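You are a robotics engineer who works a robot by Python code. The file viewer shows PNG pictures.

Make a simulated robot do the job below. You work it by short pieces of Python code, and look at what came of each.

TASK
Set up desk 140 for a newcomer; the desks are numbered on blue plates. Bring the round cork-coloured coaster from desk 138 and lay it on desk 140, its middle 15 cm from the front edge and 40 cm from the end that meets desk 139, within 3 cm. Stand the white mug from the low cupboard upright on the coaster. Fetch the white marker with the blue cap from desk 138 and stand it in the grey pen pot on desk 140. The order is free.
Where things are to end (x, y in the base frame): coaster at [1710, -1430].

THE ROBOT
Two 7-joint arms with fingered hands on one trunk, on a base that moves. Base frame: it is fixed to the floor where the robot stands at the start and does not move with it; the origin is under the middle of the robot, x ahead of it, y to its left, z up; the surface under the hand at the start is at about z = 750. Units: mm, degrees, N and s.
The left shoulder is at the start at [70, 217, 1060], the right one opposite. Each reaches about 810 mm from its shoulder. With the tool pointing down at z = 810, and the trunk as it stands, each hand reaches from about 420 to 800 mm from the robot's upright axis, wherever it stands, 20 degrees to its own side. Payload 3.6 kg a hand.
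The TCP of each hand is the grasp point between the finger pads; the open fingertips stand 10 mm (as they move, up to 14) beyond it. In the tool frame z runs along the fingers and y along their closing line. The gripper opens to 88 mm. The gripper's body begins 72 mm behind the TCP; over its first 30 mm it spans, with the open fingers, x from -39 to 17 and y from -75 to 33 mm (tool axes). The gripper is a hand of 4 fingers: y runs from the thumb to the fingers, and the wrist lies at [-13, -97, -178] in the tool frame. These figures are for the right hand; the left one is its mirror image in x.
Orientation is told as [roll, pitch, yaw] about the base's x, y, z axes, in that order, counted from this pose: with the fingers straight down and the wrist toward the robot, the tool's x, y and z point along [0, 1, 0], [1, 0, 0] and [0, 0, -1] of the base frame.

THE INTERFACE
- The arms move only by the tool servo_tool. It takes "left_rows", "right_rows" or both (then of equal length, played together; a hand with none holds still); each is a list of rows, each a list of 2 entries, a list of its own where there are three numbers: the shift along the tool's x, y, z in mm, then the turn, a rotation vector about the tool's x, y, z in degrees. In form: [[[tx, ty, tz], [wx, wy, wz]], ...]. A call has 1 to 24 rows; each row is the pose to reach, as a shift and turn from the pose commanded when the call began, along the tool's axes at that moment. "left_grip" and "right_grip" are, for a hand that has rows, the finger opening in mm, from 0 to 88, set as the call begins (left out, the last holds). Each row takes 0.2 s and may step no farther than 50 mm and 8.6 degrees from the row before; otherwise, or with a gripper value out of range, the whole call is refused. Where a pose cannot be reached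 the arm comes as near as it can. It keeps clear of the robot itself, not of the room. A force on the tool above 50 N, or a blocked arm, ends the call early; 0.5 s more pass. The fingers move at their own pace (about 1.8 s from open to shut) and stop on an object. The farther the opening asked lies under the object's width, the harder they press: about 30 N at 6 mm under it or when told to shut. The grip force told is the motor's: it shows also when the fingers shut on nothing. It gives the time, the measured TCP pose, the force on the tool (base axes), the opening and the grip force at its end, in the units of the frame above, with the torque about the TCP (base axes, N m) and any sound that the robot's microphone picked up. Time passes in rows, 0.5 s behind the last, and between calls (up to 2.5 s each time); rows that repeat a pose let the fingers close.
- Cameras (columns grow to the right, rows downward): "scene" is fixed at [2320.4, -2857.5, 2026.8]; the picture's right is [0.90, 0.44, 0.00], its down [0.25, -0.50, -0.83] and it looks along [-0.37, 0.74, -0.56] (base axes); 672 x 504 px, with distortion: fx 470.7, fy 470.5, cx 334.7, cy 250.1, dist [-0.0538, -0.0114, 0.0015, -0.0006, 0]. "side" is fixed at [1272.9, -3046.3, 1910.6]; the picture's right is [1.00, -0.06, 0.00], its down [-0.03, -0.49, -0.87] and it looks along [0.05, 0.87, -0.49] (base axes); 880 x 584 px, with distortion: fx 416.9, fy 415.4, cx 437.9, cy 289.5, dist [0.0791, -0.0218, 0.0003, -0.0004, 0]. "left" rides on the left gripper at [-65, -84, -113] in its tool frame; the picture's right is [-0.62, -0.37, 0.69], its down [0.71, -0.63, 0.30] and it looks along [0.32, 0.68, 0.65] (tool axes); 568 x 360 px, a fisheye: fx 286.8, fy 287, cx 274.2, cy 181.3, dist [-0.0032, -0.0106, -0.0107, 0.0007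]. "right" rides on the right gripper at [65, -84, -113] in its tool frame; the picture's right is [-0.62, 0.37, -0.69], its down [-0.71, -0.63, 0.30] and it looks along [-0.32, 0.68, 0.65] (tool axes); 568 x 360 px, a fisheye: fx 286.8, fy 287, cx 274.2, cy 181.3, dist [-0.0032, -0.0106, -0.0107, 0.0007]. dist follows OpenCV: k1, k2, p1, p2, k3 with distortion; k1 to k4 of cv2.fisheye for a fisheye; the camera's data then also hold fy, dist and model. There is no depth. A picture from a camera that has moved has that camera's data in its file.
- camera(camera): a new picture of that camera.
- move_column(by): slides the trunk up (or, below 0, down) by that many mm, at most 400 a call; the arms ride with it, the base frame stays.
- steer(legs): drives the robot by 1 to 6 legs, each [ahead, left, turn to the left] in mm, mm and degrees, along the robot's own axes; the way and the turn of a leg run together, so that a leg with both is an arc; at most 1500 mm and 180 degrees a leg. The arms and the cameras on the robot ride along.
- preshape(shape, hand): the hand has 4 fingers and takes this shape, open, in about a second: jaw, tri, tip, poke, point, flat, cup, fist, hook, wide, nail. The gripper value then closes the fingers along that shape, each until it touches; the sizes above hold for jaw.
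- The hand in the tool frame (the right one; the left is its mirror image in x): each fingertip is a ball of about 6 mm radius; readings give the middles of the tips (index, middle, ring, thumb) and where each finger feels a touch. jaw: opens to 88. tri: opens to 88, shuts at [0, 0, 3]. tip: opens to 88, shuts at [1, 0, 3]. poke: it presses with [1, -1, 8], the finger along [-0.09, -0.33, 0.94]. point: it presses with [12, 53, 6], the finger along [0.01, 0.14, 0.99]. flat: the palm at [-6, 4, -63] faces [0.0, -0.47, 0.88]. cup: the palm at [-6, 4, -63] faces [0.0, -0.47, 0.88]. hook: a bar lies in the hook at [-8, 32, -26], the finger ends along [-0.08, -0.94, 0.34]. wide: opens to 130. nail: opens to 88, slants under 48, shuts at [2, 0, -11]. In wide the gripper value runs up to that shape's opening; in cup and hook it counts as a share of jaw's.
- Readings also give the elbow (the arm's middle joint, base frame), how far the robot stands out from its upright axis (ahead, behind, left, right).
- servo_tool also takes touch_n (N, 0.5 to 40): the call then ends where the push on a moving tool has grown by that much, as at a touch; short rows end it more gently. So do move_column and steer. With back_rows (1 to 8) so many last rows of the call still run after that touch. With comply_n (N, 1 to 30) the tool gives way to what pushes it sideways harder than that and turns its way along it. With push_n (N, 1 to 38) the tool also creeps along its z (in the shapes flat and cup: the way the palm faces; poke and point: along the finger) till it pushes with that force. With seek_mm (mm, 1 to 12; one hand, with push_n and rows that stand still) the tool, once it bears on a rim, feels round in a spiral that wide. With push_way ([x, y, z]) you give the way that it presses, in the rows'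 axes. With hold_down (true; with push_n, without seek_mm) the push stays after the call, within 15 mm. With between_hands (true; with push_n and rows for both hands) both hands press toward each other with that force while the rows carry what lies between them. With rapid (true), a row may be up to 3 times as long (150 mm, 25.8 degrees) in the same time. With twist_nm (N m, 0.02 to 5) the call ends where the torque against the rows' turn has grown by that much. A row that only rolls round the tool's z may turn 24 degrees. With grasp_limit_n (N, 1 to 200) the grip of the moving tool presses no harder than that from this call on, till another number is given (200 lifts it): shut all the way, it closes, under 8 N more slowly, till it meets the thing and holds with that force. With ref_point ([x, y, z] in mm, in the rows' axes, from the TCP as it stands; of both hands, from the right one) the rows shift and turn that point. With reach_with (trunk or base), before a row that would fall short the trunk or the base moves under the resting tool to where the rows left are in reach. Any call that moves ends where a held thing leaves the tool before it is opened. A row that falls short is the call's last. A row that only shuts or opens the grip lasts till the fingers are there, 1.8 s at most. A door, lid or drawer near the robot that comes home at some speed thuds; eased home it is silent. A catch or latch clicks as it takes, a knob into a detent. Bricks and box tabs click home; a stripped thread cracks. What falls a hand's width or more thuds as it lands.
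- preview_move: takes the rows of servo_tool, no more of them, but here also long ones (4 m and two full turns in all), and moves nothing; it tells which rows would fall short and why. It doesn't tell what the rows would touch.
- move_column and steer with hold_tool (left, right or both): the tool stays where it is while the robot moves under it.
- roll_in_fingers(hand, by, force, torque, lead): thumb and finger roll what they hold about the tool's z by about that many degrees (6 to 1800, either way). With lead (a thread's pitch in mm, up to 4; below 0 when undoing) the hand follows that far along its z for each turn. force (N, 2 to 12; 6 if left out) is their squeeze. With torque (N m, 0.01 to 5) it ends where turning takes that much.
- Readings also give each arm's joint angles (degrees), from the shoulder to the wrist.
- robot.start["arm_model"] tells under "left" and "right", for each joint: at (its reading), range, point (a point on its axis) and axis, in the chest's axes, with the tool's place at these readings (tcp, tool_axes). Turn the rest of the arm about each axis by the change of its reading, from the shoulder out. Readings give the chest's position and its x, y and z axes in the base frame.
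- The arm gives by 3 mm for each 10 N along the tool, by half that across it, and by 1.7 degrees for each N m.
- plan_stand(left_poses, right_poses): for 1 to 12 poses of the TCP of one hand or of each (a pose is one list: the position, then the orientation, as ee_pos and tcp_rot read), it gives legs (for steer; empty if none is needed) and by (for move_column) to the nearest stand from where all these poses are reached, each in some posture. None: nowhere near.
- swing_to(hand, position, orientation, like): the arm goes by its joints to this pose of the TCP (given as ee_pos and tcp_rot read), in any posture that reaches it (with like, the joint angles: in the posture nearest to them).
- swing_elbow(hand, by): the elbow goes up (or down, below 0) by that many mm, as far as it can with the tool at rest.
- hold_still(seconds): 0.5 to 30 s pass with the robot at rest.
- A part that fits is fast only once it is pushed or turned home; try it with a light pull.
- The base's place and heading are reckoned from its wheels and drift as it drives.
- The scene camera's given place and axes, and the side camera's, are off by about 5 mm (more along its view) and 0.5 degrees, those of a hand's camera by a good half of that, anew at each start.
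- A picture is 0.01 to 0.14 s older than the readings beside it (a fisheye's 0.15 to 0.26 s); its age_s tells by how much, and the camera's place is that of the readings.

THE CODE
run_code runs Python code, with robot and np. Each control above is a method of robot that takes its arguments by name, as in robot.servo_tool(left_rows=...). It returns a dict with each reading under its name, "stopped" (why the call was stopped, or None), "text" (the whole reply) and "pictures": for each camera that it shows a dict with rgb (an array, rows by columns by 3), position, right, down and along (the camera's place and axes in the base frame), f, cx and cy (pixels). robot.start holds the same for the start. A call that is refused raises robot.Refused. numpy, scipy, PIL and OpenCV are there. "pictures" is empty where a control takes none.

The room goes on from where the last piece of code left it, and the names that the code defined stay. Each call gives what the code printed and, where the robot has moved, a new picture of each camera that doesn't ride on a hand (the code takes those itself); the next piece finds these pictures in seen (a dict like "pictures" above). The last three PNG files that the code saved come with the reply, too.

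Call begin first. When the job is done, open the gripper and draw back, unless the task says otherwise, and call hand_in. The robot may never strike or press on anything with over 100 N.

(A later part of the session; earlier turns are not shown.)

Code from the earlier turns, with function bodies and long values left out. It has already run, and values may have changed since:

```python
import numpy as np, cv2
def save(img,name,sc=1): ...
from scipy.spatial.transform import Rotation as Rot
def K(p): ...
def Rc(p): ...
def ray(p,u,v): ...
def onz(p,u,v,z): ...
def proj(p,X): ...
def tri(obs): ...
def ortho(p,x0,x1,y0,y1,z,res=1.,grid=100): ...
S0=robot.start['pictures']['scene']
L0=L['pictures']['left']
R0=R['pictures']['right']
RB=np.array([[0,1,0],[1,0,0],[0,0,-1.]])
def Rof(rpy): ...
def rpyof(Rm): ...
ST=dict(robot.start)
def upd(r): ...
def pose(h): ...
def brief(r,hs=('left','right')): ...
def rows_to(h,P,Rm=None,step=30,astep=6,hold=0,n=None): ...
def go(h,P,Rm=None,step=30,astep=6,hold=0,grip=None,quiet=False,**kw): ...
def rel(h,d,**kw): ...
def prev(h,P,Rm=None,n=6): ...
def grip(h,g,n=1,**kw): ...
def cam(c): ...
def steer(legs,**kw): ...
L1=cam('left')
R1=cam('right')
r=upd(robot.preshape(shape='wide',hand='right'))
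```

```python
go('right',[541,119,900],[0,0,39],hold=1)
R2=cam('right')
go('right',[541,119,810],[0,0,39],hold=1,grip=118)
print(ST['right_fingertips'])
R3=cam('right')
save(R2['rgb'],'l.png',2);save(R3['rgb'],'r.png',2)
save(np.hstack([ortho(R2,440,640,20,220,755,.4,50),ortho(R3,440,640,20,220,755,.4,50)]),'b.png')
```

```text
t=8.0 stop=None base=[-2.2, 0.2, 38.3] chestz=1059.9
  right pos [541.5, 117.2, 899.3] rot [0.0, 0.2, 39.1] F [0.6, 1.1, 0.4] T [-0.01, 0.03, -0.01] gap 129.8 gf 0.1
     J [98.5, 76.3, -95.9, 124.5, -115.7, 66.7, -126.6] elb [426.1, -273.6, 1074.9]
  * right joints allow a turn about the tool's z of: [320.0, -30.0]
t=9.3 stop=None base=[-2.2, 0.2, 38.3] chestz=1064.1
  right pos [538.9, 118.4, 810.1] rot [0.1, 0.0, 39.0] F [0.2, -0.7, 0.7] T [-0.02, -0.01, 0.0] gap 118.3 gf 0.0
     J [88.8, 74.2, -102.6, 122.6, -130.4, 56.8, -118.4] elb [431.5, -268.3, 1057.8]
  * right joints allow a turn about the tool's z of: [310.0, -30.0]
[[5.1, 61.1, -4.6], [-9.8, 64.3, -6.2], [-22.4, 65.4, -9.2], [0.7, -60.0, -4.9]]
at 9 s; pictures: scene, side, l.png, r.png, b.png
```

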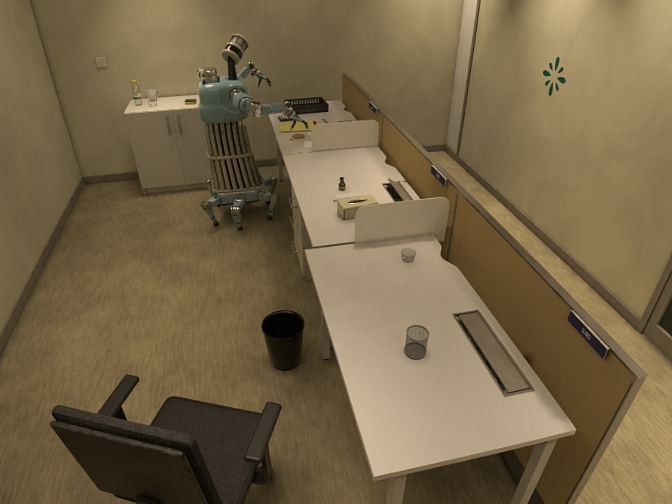

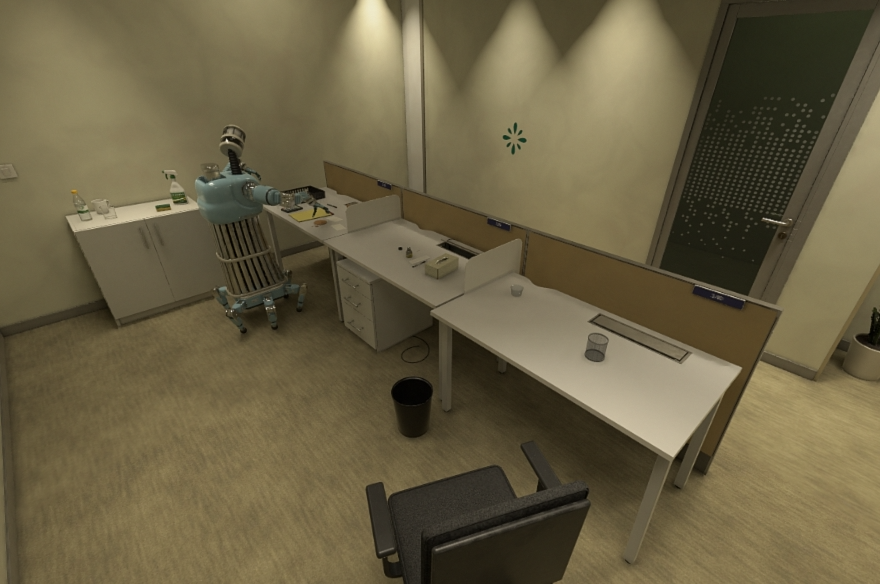

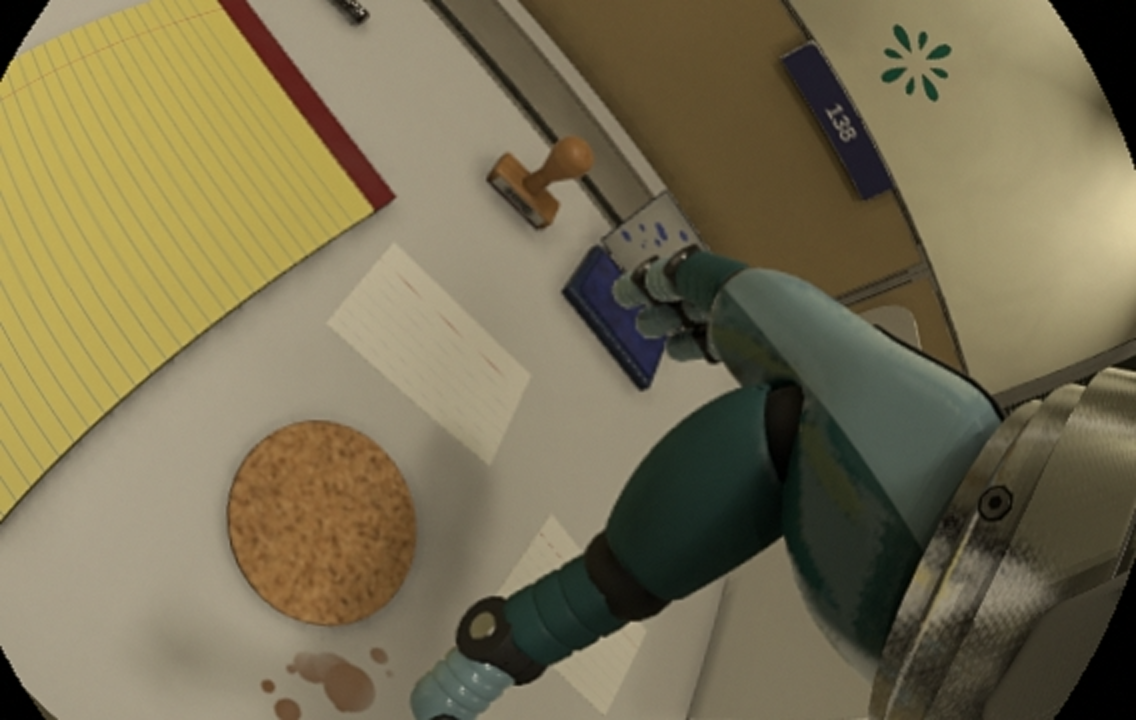

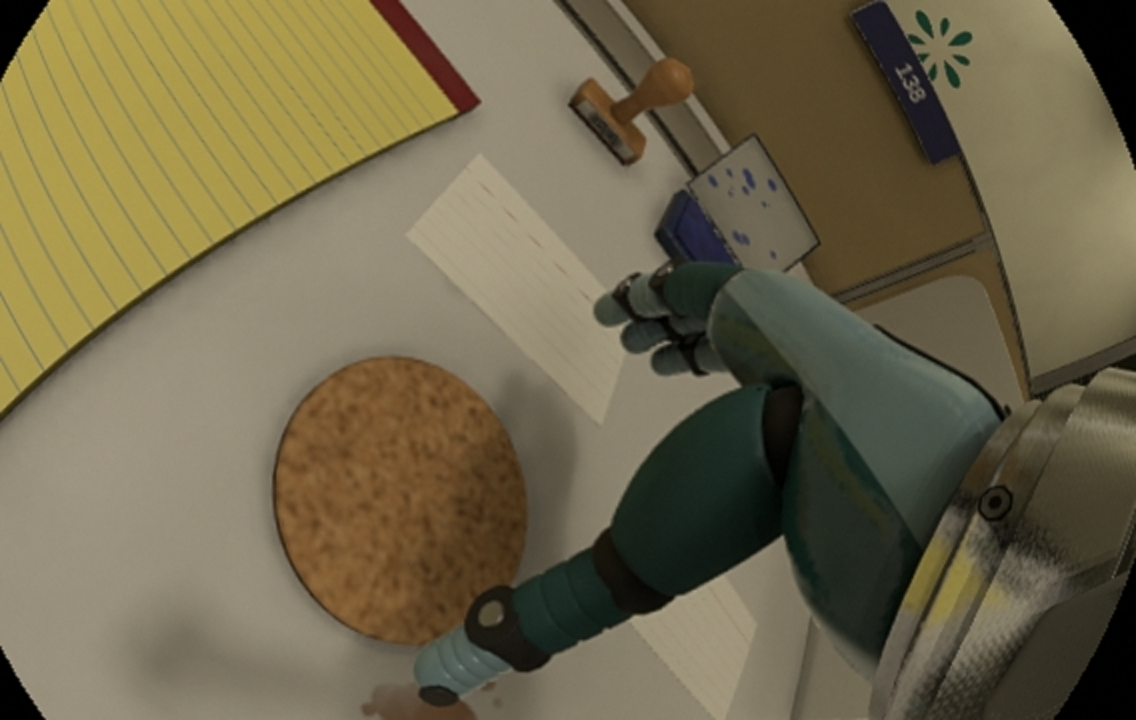

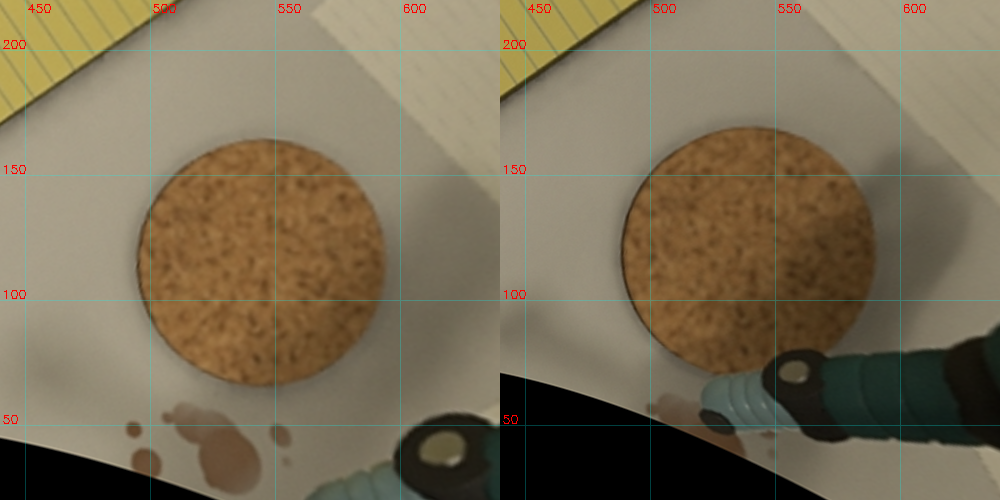

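```python
r=upd(robot.hold_still(seconds=0.5));brief(r,('right',))
R4=cam('right')
def corkmask(im):
    h=cv2.cvtColor(im,cv2.COLOR_RGB2HSV)
    m=((h[...,1]>115)&(h[...,0]>8)&(h[...,0]<21)&(h[...,2]>45)).astype(np.uint8)
    return cv2.morphologyEx(m,cv2.MORPH_CLOSE,np.ones((5,5)))
from scipy.optimize import least_squares
def fitcork(p,c,z,w=80,res=.25):
    im=ortho(p,c[0]-w,c[0]+w,c[1]-w,c[1]+w,z,res,0);m=corkmask(im)
    cs=cv2.findContours(m,cv2.RETR_EXTERNAL,cv2.CHAIN_APPROX_NONE)[0];cn=max(cs,key=cv2.contourArea)[:,0].astype(float)
    P=np.stack([c[0]-w+cn[:,0]*res,c[1]+w-cn[:,1]*res],1)
    f=least_squares(lambda q:np.linalg.norm(P-q[:2],axis=1)-q[2],[*P.mean(0),50],loss='cauchy',f_scale=.5)
    return f.x
for z in (750,753,756):
    print(z,[fitcork(p,(541,119),z) for p in (R0,R1,R2,R3,R4)])
save(R4['rgb'][160:340,120:290],'r.png',6)
```

```text
t=9.8 stop=None base=[-2.1, 0.2, 38.3] chestz=1064.1
  right pos [539.2, 118.4, 810.3] rot [0.1, 0.0, 39.0] F [-0.1, -0.5, 0.4] T [0.03, 0.0, -0.01] gap 118.4 gf 0.1
     J [88.8, 74.2, -102.5, 122.6, -130.4, 56.8, -118.4] elb [431.5, -268.3, 1057.8]
  * left_mean force: [-0.28, 0.4, -0.46]
  * right_mean force: [-0.32, 0.09, -0.18]
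750 [array([541.5, 118.8,  50.5]), array([541.3, 121.6,  50.9]), array([546.4, 114.9,  50. ]), array([542.4, 119. ,  51.9]), array([542.3, 119.2,  51.8])]
753 [array([539.9, 118.7,  50.1]), array([538.5, 123.1,  50.4]), array([545.2, 114.9,  49.4]), array([540.5, 119. ,  51. ]), array([540.4, 119.2,  50.9])]
756 [array([538.3, 118.5,  49.7]), array([535.7, 124.6,  50. ]), array([543.9, 114.9,  48.9]), array([538.6, 119. ,  50.1]), array([538.5, 119.1,  49.9])]
at 10 s; pictures: scene, side, r.png
```

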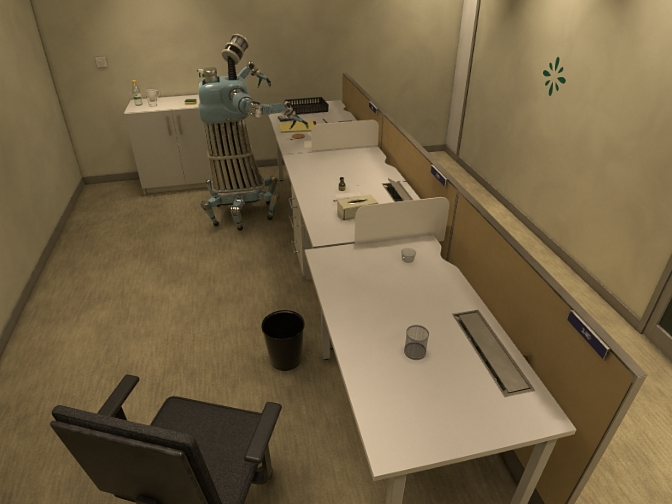

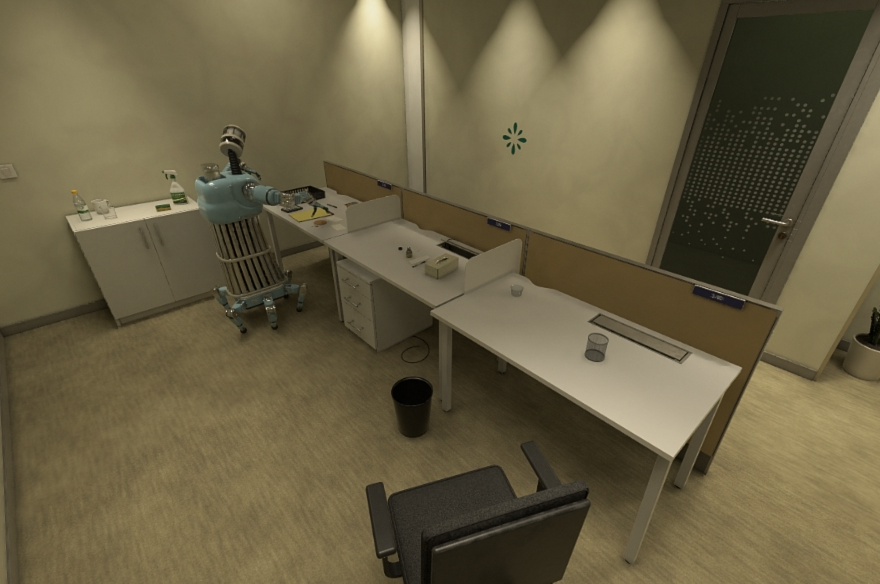

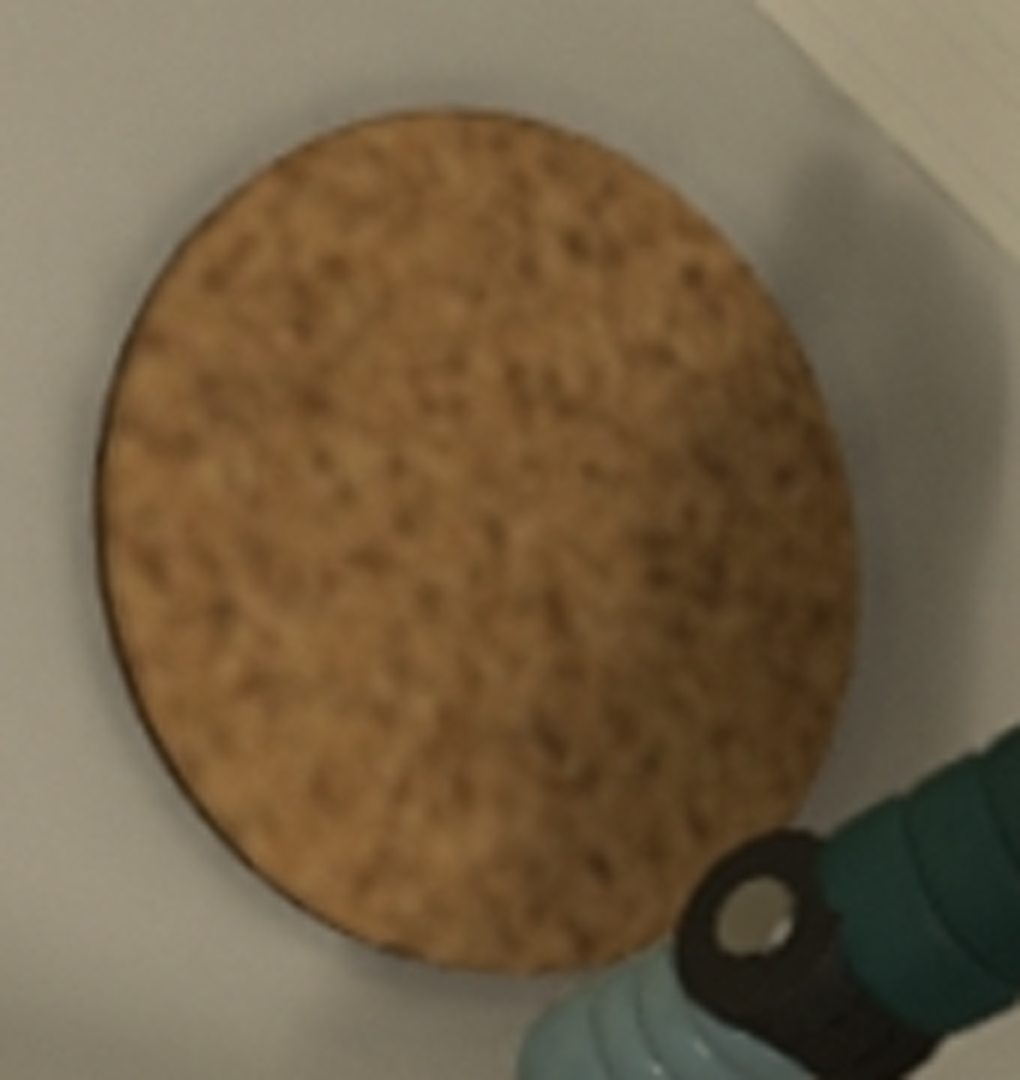

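```python
for g in (112,106,100,94,88,118):
    r=upd(robot.servo_tool(right_rows=[[[0,0,0],[0,0,0]]]*2,right_grip=g))
    print(g,r['right_finger_gap'],r['right_fingertips'])
```

```text
112 112.3 [[4.8, 60.8, -5.1], [-8.6, 61.9, -4.7], [-23.2, 62.6, -6.8], [0.7, -62.6, -4.5]]
106 107.4 [[4.9, 58.1, -3.0], [-8.9, 59.2, -1.8], [-23.1, 60.0, -4.7], [0.1, -58.7, -3.8]]
100 101.8 [[4.6, 55.3, -0.6], [-8.8, 56.2, -0.1], [-23.0, 57.5, -2.8], [-0.1, -55.9, -2.3]]
94 75.2 [[5.6, 41.9, 3.1], [-8.3, 46.3, 2.2], [-22.9, 51.0, -0.3], [0.5, -31.6, 3.7]]
88 86.7 [[5.0, 47.8, 2.7], [-9.1, 50.1, 2.8], [-22.7, 51.6, 0.3], [-0.1, -50.5, 0.0]]
118 111.6 [[4.9, 65.1, -6.1], [-9.1, 65.7, -6.4], [-23.2, 64.8, -10.3], [-0.3, -64.6, -8.2]]
at 21 s; pictures: scene, side
```

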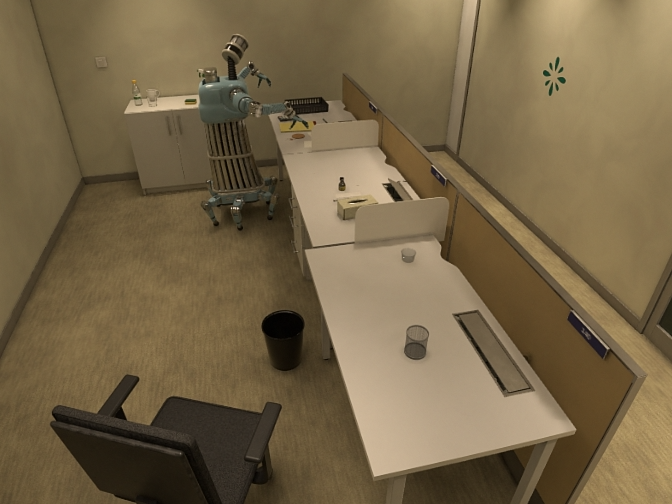

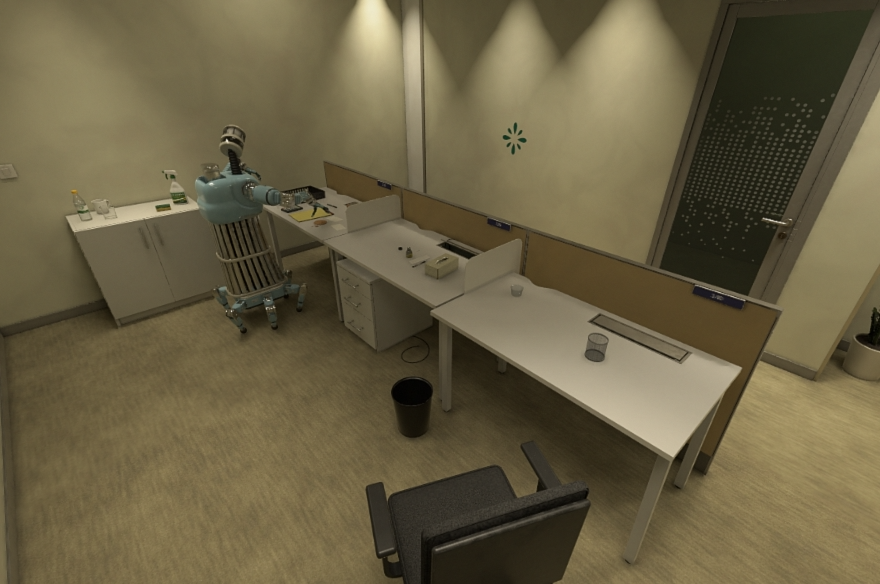

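```python
Rg=Rof([0,0,39])@Rot.from_rotvec([-0.9,0,0],degrees=True).as_matrix()
go('right',[538,121,775],Rg,step=15,hold=3,grip=111)
print(ST['right_fingertips'])
R5=cam('right');print(fitcork(R5,(541,119),755))
save(R5['rgb'],'r.png',2)
```

```text
t=24.8 stop=None base=[-2.1, 0.2, 38.3] chestz=1064.1
  right pos [539.0, 121.9, 774.3] rot [-0.1, -1.0, 39.0] F [-0.2, 0.5, -0.1] T [0.0, -0.04, 0.0] gap 104.9 gf 0.0
     J [84.3, 72.3, -104.3, 120.7, -137.8, 53.3, -113.7] elb [436.4, -257.0, 1047.0]
  * left_mean force: [-0.13, 0.2, -0.11]
  * right_mean force: [0.0, 0.18, -0.05]
  * right joints allow a turn about the tool's z of: [310.0, -30.0]
[[5.0, 59.9, -3.1], [-9.0, 61.4, -4.3], [-22.5, 61.7, -7.2], [0.0, -61.1, -4.8]]
[538.  119.1  50.3]
at 25 s; pictures: scene, side, r.png
```

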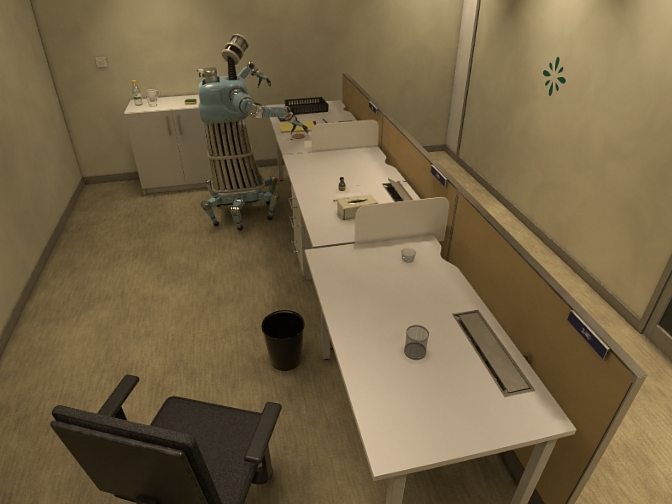

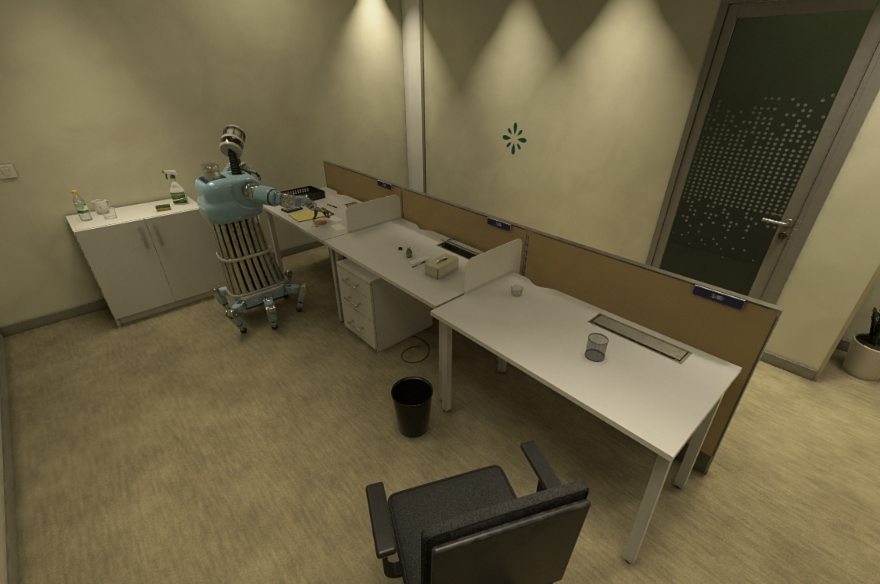

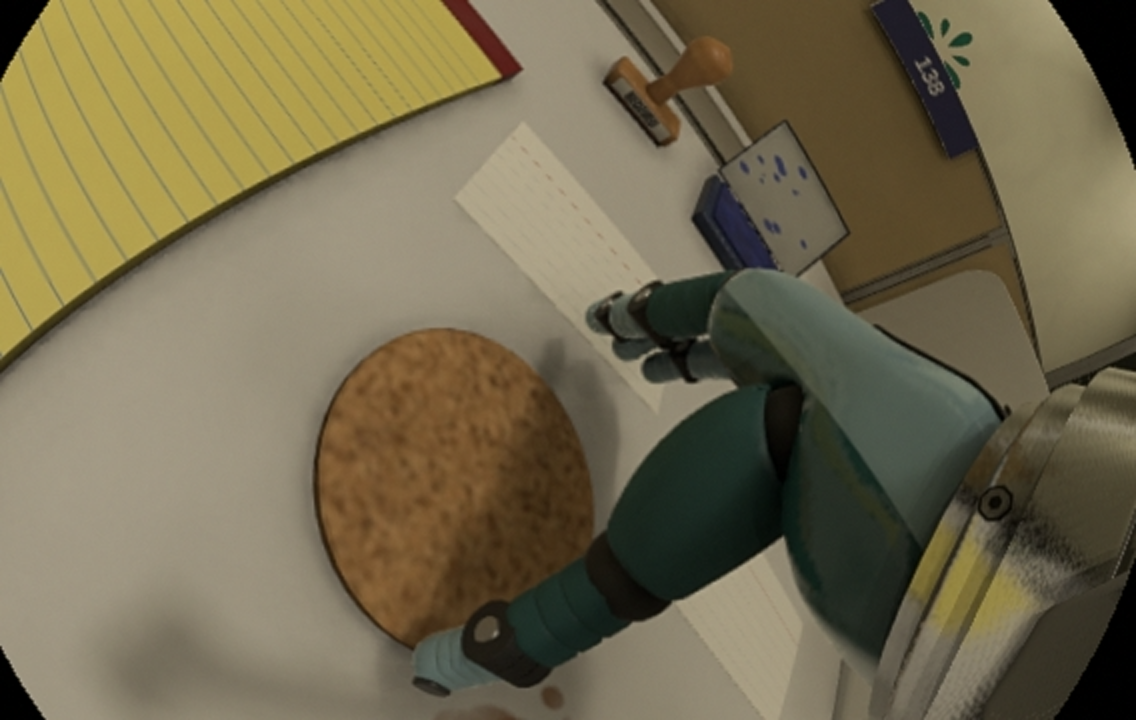

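```python
go('right',[537,121,762],Rg,step=5,hold=1)
go('right',[537,121,745],Rg,step=1.5,touch_n=2.5)
print(ST['right_fingertips'])
r=upd(robot.hold_still(seconds=0.5));brief(r,('right',))
R6=cam('right');print(fitcork(R6,(541,119),755))
save(R6['rgb'],'r.png',2)
```

```text
t=26.1 stop=None base=[-2.1, 0.2, 38.3] chestz=1064.1
  right pos [535.1, 122.2, 763.0] rot [-0.1, -0.9, 39.2] F [-0.1, 0.5, 0.9] T [0.03, 0.0, 0.03] gap 104.9 gf 0.1
     J [82.9, 71.7, -104.8, 120.5, -140.1, 52.7, -111.9] elb [436.4, -256.0, 1039.6]
  * right joints allow a turn about the tool's z of: [310.0, -30.0]
t=28.8 stop=stopped in row 11 (right hand): the force on the tool changed by as much as was asked; the commanded pose now lies on the row's line, as far along as the tool got base=[-2.1, 0.2, 38.3] chestz=1064.0
  right pos [538.2, 122.8, 751.4] rot [-0.1, -0.9, 38.5] F [0.8, -0.1, 1.3] T [-0.03, 0.05, 0.06] gap 111.3 gf 0.1
     J [81.4, 70.9, -105.1, 119.1, -141.7, 51.7, -110.6] elb [438.3, -253.3, 1034.8]
  * right_touch: [None, None, None, [-0.2, -62.1, -0.1]]
  * right joints allow a turn about the tool's z of: [320.0, -30.0]
  * stopped in row 11 (right hand): the force on the tool changed by as much as was asked; the commanded pose now lies on the row's line, as far along as the tool got
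[[6.4, 61.5, -5.7], [-9.0, 61.4, -4.3], [-22.5, 61.7, -7.2], [0.2, -61.8, -5.0]]
t=29.3 stop=None base=[-2.1, 0.2, 38.3] chestz=1064.1
  right pos [538.2, 121.9, 750.7] rot [-0.1, -0.9, 38.5] F [-0.3, -0.4, 0.9] T [-0.02, 0.02, 0.01] gap 111.4 gf 0.1
     J [81.3, 71.1, -105.1, 119.3, -141.8, 51.8, -110.6] elb [438.3, -253.3, 1034.8]
  * left_mean force: [0.29, -0.09, -0.09]
  * right_mean force: [0.45, -0.36, 0.84]
  * right_touch: [None, None, None, [-0.2, -61.9, 1.7]]
[538.3 118.2  51.1]
at 29 s; pictures: scene, side, r.png
```

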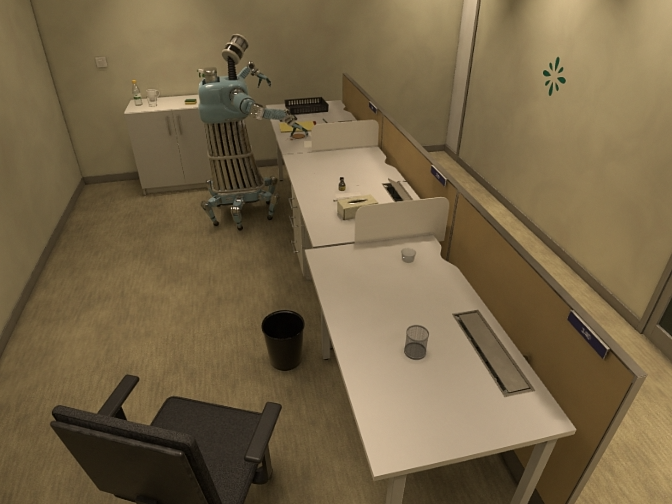

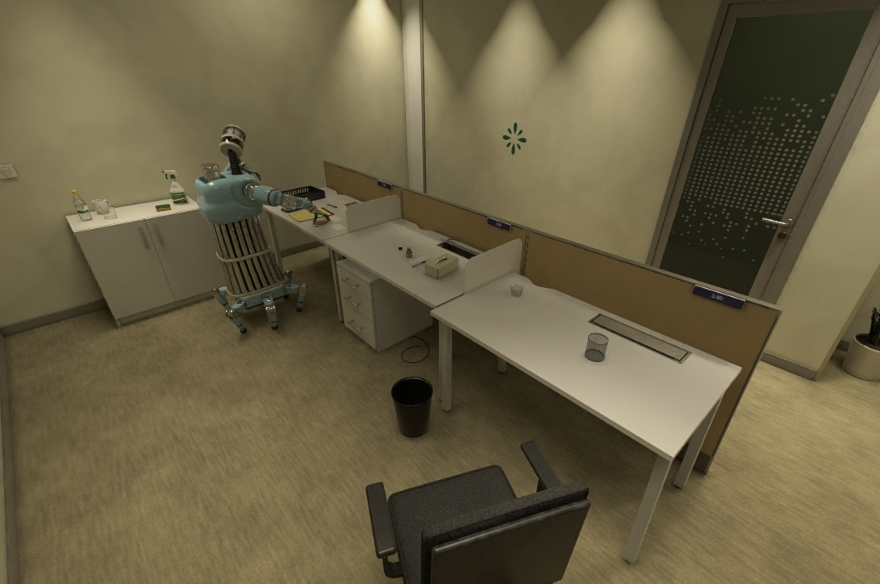

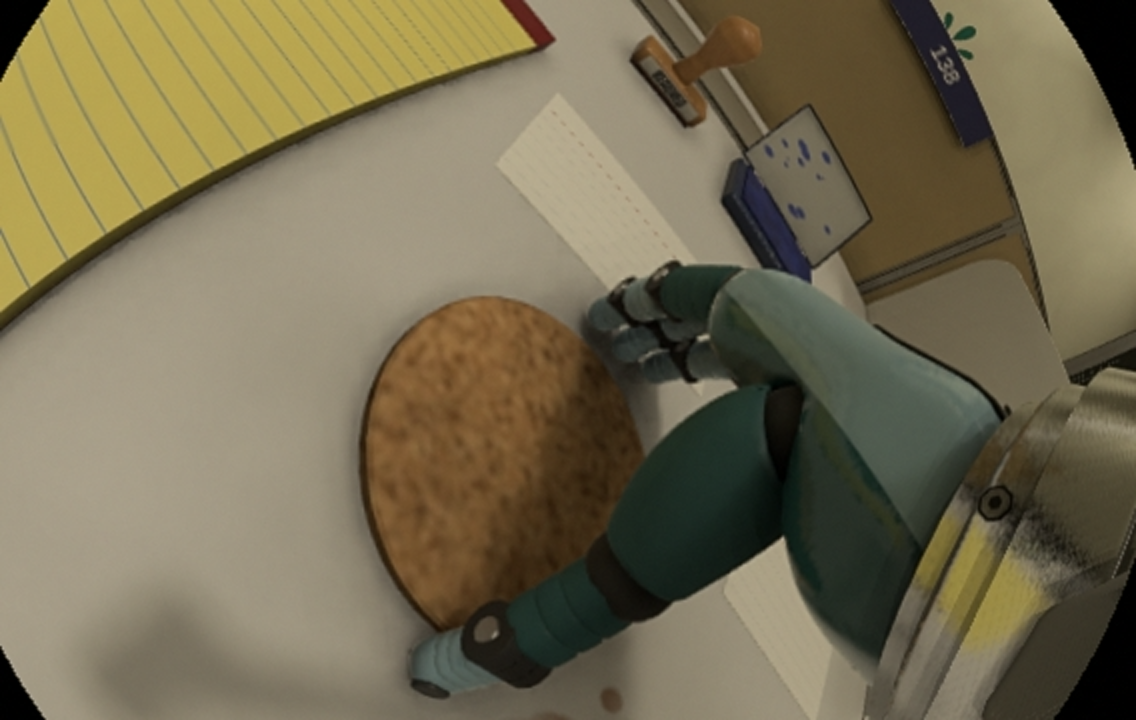

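```python
r=upd(robot.servo_tool(right_rows=[[[0,0,-2.2],[0.4,0,0]]]*2));brief(r,('right',))
r=upd(robot.servo_tool(right_rows=[[[0,0,0],[0,0,0]]]*8,right_grip=80,grasp_limit_n=7));brief(r,('right',))
print(ST['right_fingertips'])
R7=cam('right');print(fitcork(R7,(541,119),755))
save(R7['rgb'],'r.png',2)
```

```text
t=30.1 stop=None base=[-2.1, 0.2, 38.3] chestz=1064.1
  right pos [538.5, 122.2, 752.2] rot [0.0, -0.4, 38.5] F [0.0, 0.0, 0.0] T [0.01, -0.01, 0.0] gap 111.5 gf 0.1
     J [81.6, 71.0, -104.9, 119.2, -140.7, 52.0, -111.2] elb [436.6, -253.9, 1038.8]
  * right joints allow a turn about the tool's z of: [320.0, -30.0]
t=32.5 stop=None base=[-2.1, 0.2, 38.3] chestz=1064.1
  right pos [538.4, 122.4, 755.9] rot [0.2, -1.2, 38.7] F [-0.5, 0.5, 6.2] T [0.05, -0.15, 0.05] gap 95.2 gf 5.4
     J [81.7, 71.3, -104.7, 119.5, -141.2, 51.8, -111.1] elb [439.1, -251.4, 1039.6]
  * left_mean force: [-0.06, 0.13, -0.11]
  * right_mean force: [0.74, 0.52, 4.4]
  * right_touch: [[4.1, 44.5, 3.0], [-7.8, 54.9, 8.4], [-20.8, 40.5, 2.7], [0.3, -54.1, 0.8]]
  * right joints allow a turn about the tool's z of: [320.0, -30.0]
[[5.3, 49.3, 2.2], [-9.5, 52.9, 1.6], [-22.8, 46.6, 0.4], [0.4, -56.6, -2.5]]
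[541.6 119.5  51.1]
at 33 s; pictures: scene, side, r.png
```

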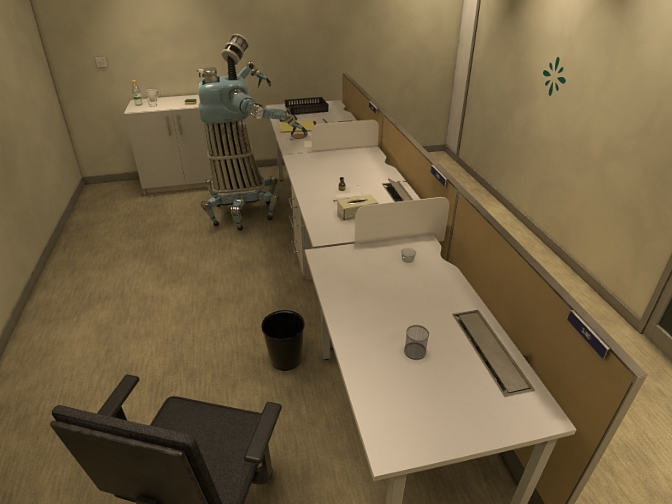

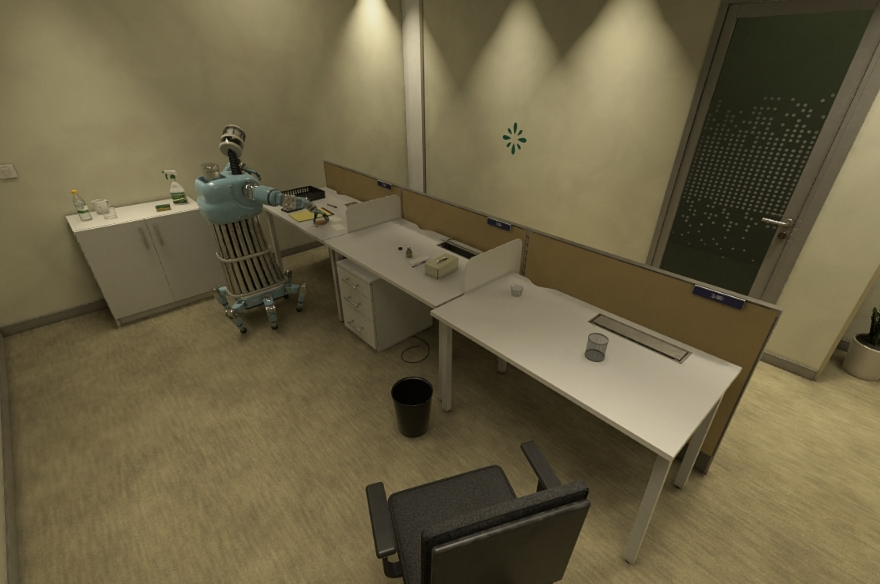

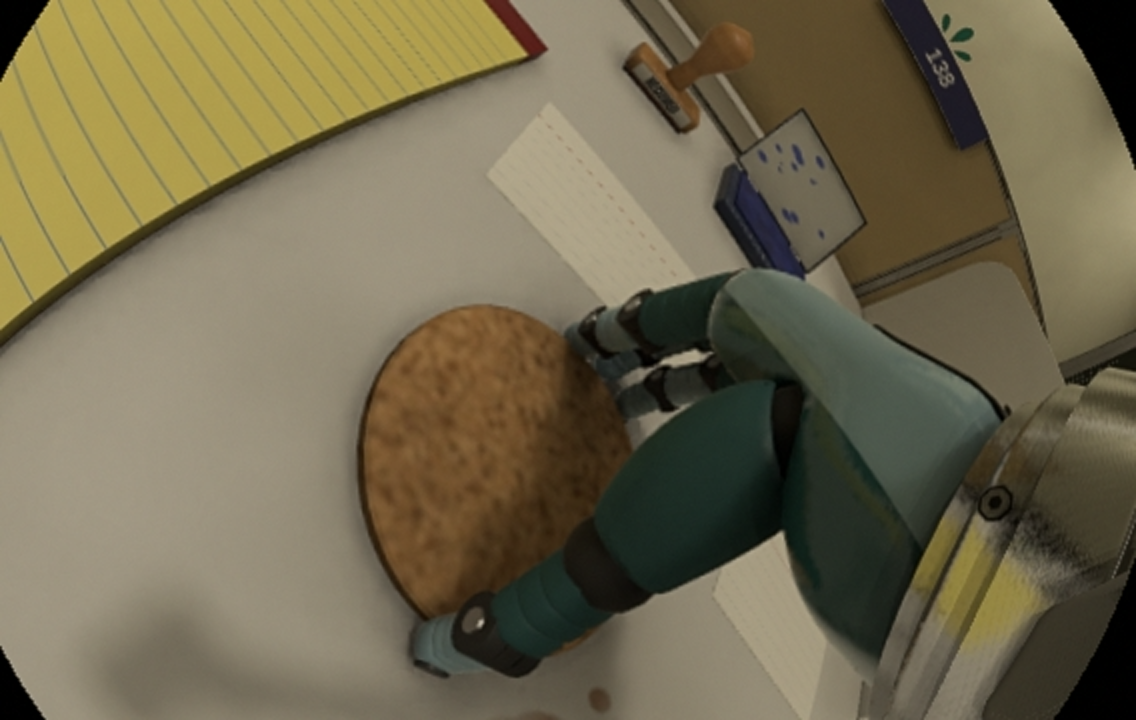

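```python
r=upd(robot.servo_tool(right_rows=[[[0,0,-3],[0,0,0]]]*3,right_grip=110));brief(r,('right',))
Rg=Rof([0,0,38.6])@Rot.from_rotvec([-2.6,0,0],degrees=True).as_matrix()
go('right',[539,122,758],Rg,step=2,hold=2)
print(ST['right_fingertips'])
go('right',[539,122,750],Rg,step=0.8,touch_n=2)
print(ST['right_fingertips'])
R6=cam('right');print(fitcork(R6,(541,119),753.5))
```

```text
t=33.7 stop=None base=[-2.1, 0.2, 38.3] chestz=1064.0
  right pos [538.0, 121.0, 756.0] rot [0.0, -0.5, 38.5] F [-0.2, -0.7, 0.7] T [-0.01, -0.01, -0.01] gap 113.2 gf 0.0
     J [81.8, 71.4, -104.7, 119.5, -140.4, 52.1, -111.5] elb [437.6, -253.6, 1038.8]
  * left_mean force: [0.13, 0.02, 0.05]
  * right_mean force: [-0.07, 0.08, 1.58]
  * right joints allow a turn about the tool's z of: [310.0, -30.0]
t=34.7 stop=None base=[-2.1, 0.2, 38.3] chestz=1064.1
  right pos [539.3, 122.3, 759.1] rot [0.1, -2.5, 38.6] F [0.3, -0.1, -0.1] T [0.03, 0.01, 0.0] gap 111.5 gf 0.0
     J [81.4, 72.1, -104.5, 120.5, -143.4, 51.5, -109.7] elb [435.2, -257.6, 1038.9]
  * left_mean force: [-0.12, 0.12, 0.07]
  * right_mean force: [0.27, 0.11, -0.14]
  * right joints allow a turn about the tool's z of: [310.0, -30.0]
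[[4.7, 59.8, -4.9], [-10.6, 60.2, -3.2], [-22.9, 60.9, -6.1], [0.3, -62.5, -5.1]]
t=37.5 stop=stopped in row 11 (right hand): the force on the tool changed by as much as was asked; the commanded pose now lies on the row's line, as far along as the tool got base=[-2.1, 0.2, 38.3] chestz=1064.1
  right pos [537.0, 122.6, 753.2] rot [0.1, -2.4, 38.7] F [-0.2, 0.3, 0.5] T [-0.05, 0.06, 0.03] gap 110.7 gf 0.1
     J [80.6, 71.5, -104.7, 120.0, -144.1, 51.2, -109.1] elb [435.8, -254.5, 1039.0]
  * right_touch: [None, None, None, [-0.4, -61.6, -0.8]]
  * right joints allow a turn about the tool's z of: [320.0, -30.0]
  * stopped in row 11 (right hand): the force on the tool changed by as much as was asked; the commanded pose now lies on the row's line, as far along as the tool got
[[4.7, 59.8, -4.9], [-10.6, 60.2, -3.2], [-22.9, 60.9, -6.1], [0.3, -62.5, -5.1]]
[540.5 117.5  52. ]
at 37 s; pictures: scene, side
```

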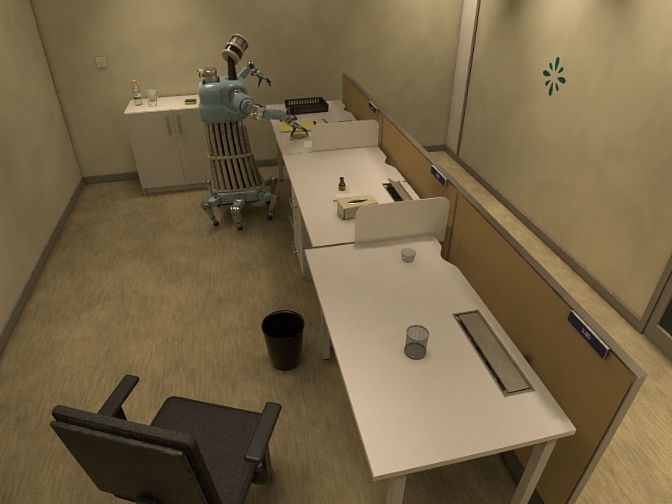

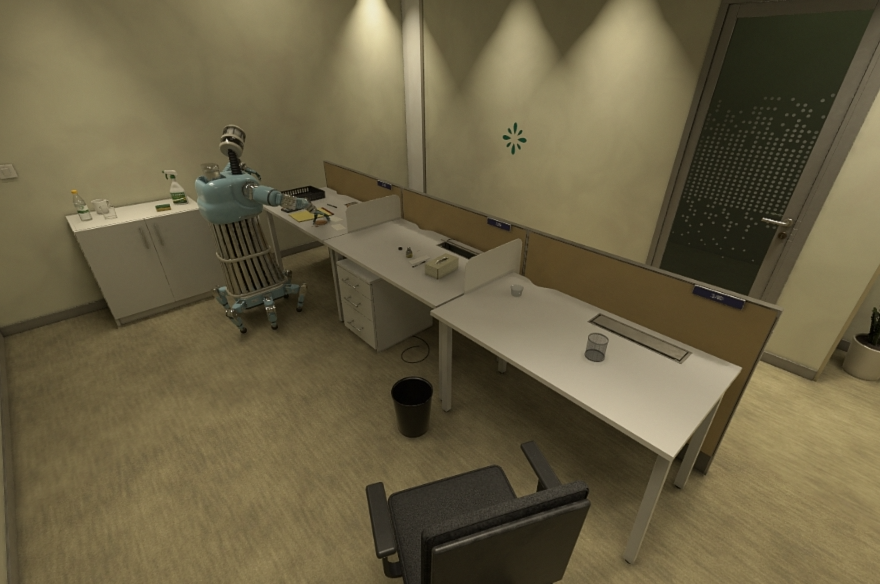

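```python
r=upd(robot.servo_tool(right_rows=[[[0,0,0],[0,0,0]]]*10,right_grip=80,grasp_limit_n=7));brief(r,('right',))
print(ST['right_fingertips'])
R7=cam('right');print(fitcork(R7,(541,119),753.5))
save(R7['rgb'],'r.png',2)
```

```text
t=40.0 stop=None base=[-2.1, 0.2, 38.3] chestz=1063.6
  right pos [538.3, 122.5, 756.5] rot [0.0, -2.9, 38.5] F [-1.3, -1.8, 8.2] T [-0.13, 0.06, -0.04] gap 91.8 gf 7.4
     J [80.7, 71.8, -104.5, 120.3, -144.5, 51.4, -109.0] elb [435.9, -254.6, 1038.1]
  * left_mean force: [-0.09, 0.08, -0.02]
  * right_mean force: [-1.19, -1.01, 6.01]
  * right_touch: [[5.6, 47.0, 3.5], [-9.0, 46.5, 3.6], [-21.5, 44.1, 2.8], [0.6, -52.4, 1.2]]
  * right joints allow a turn about the tool's z of: [320.0, -30.0]
[[4.8, 50.3, 1.9], [-9.0, 50.9, 3.3], [-22.8, 47.4, 0.5], [-0.4, -55.5, -1.3]]
[543.8 119.4  51.3]
at 40 s; pictures: scene, side, r.png
```

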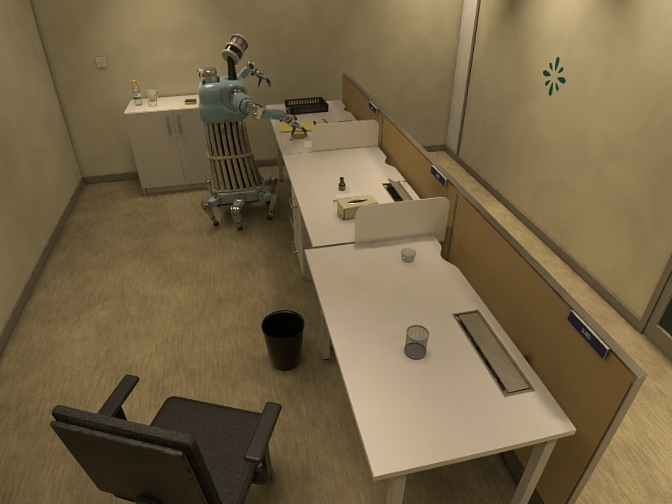

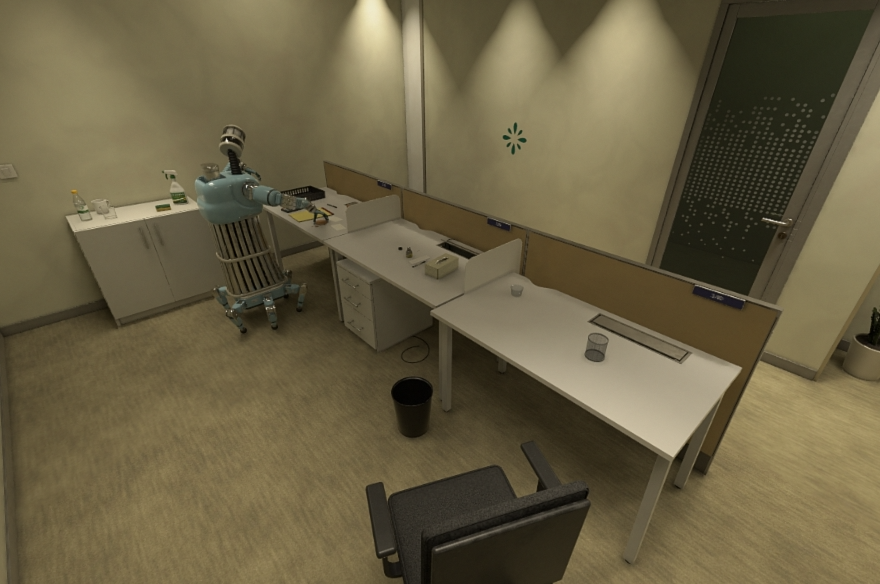

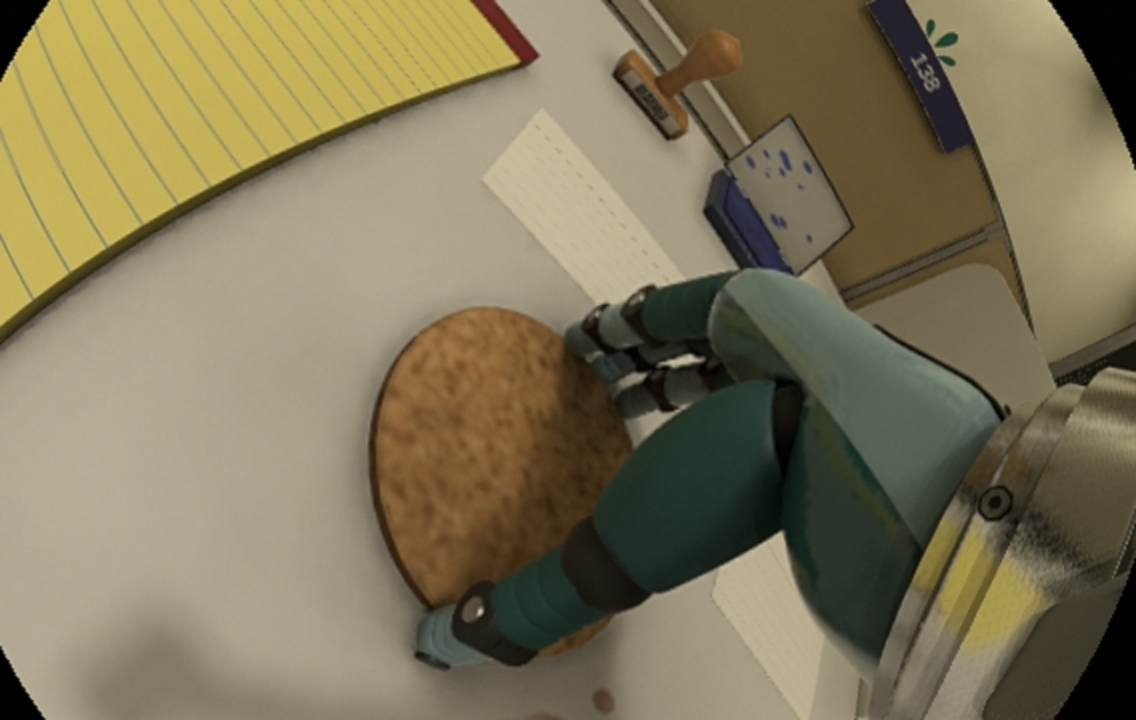

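```python
rel('right',[0,0,14],step=1.5,hold=3)
print(ST['right_fingertips'])
R8=cam('right')
save(R8['rgb'],'r.png',2)
```

```text
t=42.7 stop=stopped in row 12 (right hand): the held thing left the tool; the commanded pose is now the measured one base=[-2.1, 0.2, 38.3] chestz=1063.2
  right pos [538.7, 121.5, 765.8] rot [0.0, -2.9, 38.5] F [0.7, -0.5, 0.6] T [0.03, 0.01, -0.01] gap 79.2 gf 0.1
     J [81.6, 72.7, -103.7, 121.3, -142.9, 52.3, -110.3] elb [431.9, -263.0, 1039.2]
  * left_mean force: [0.78, -0.19, -0.11]
  * right_mean force: [0.63, -0.23, 0.15]
  * right joints allow a turn about the tool's z of: [310.0, -30.0]
  * stopped in row 12 (right hand): the held thing left the tool; the commanded pose is now the measured one
[[5.3, 46.1, 3.2], [-9.8, 46.2, 4.2], [-22.8, 47.4, 0.5], [0.1, -47.8, 2.3]]
at 43 s; pictures: scene, side, r.png
```

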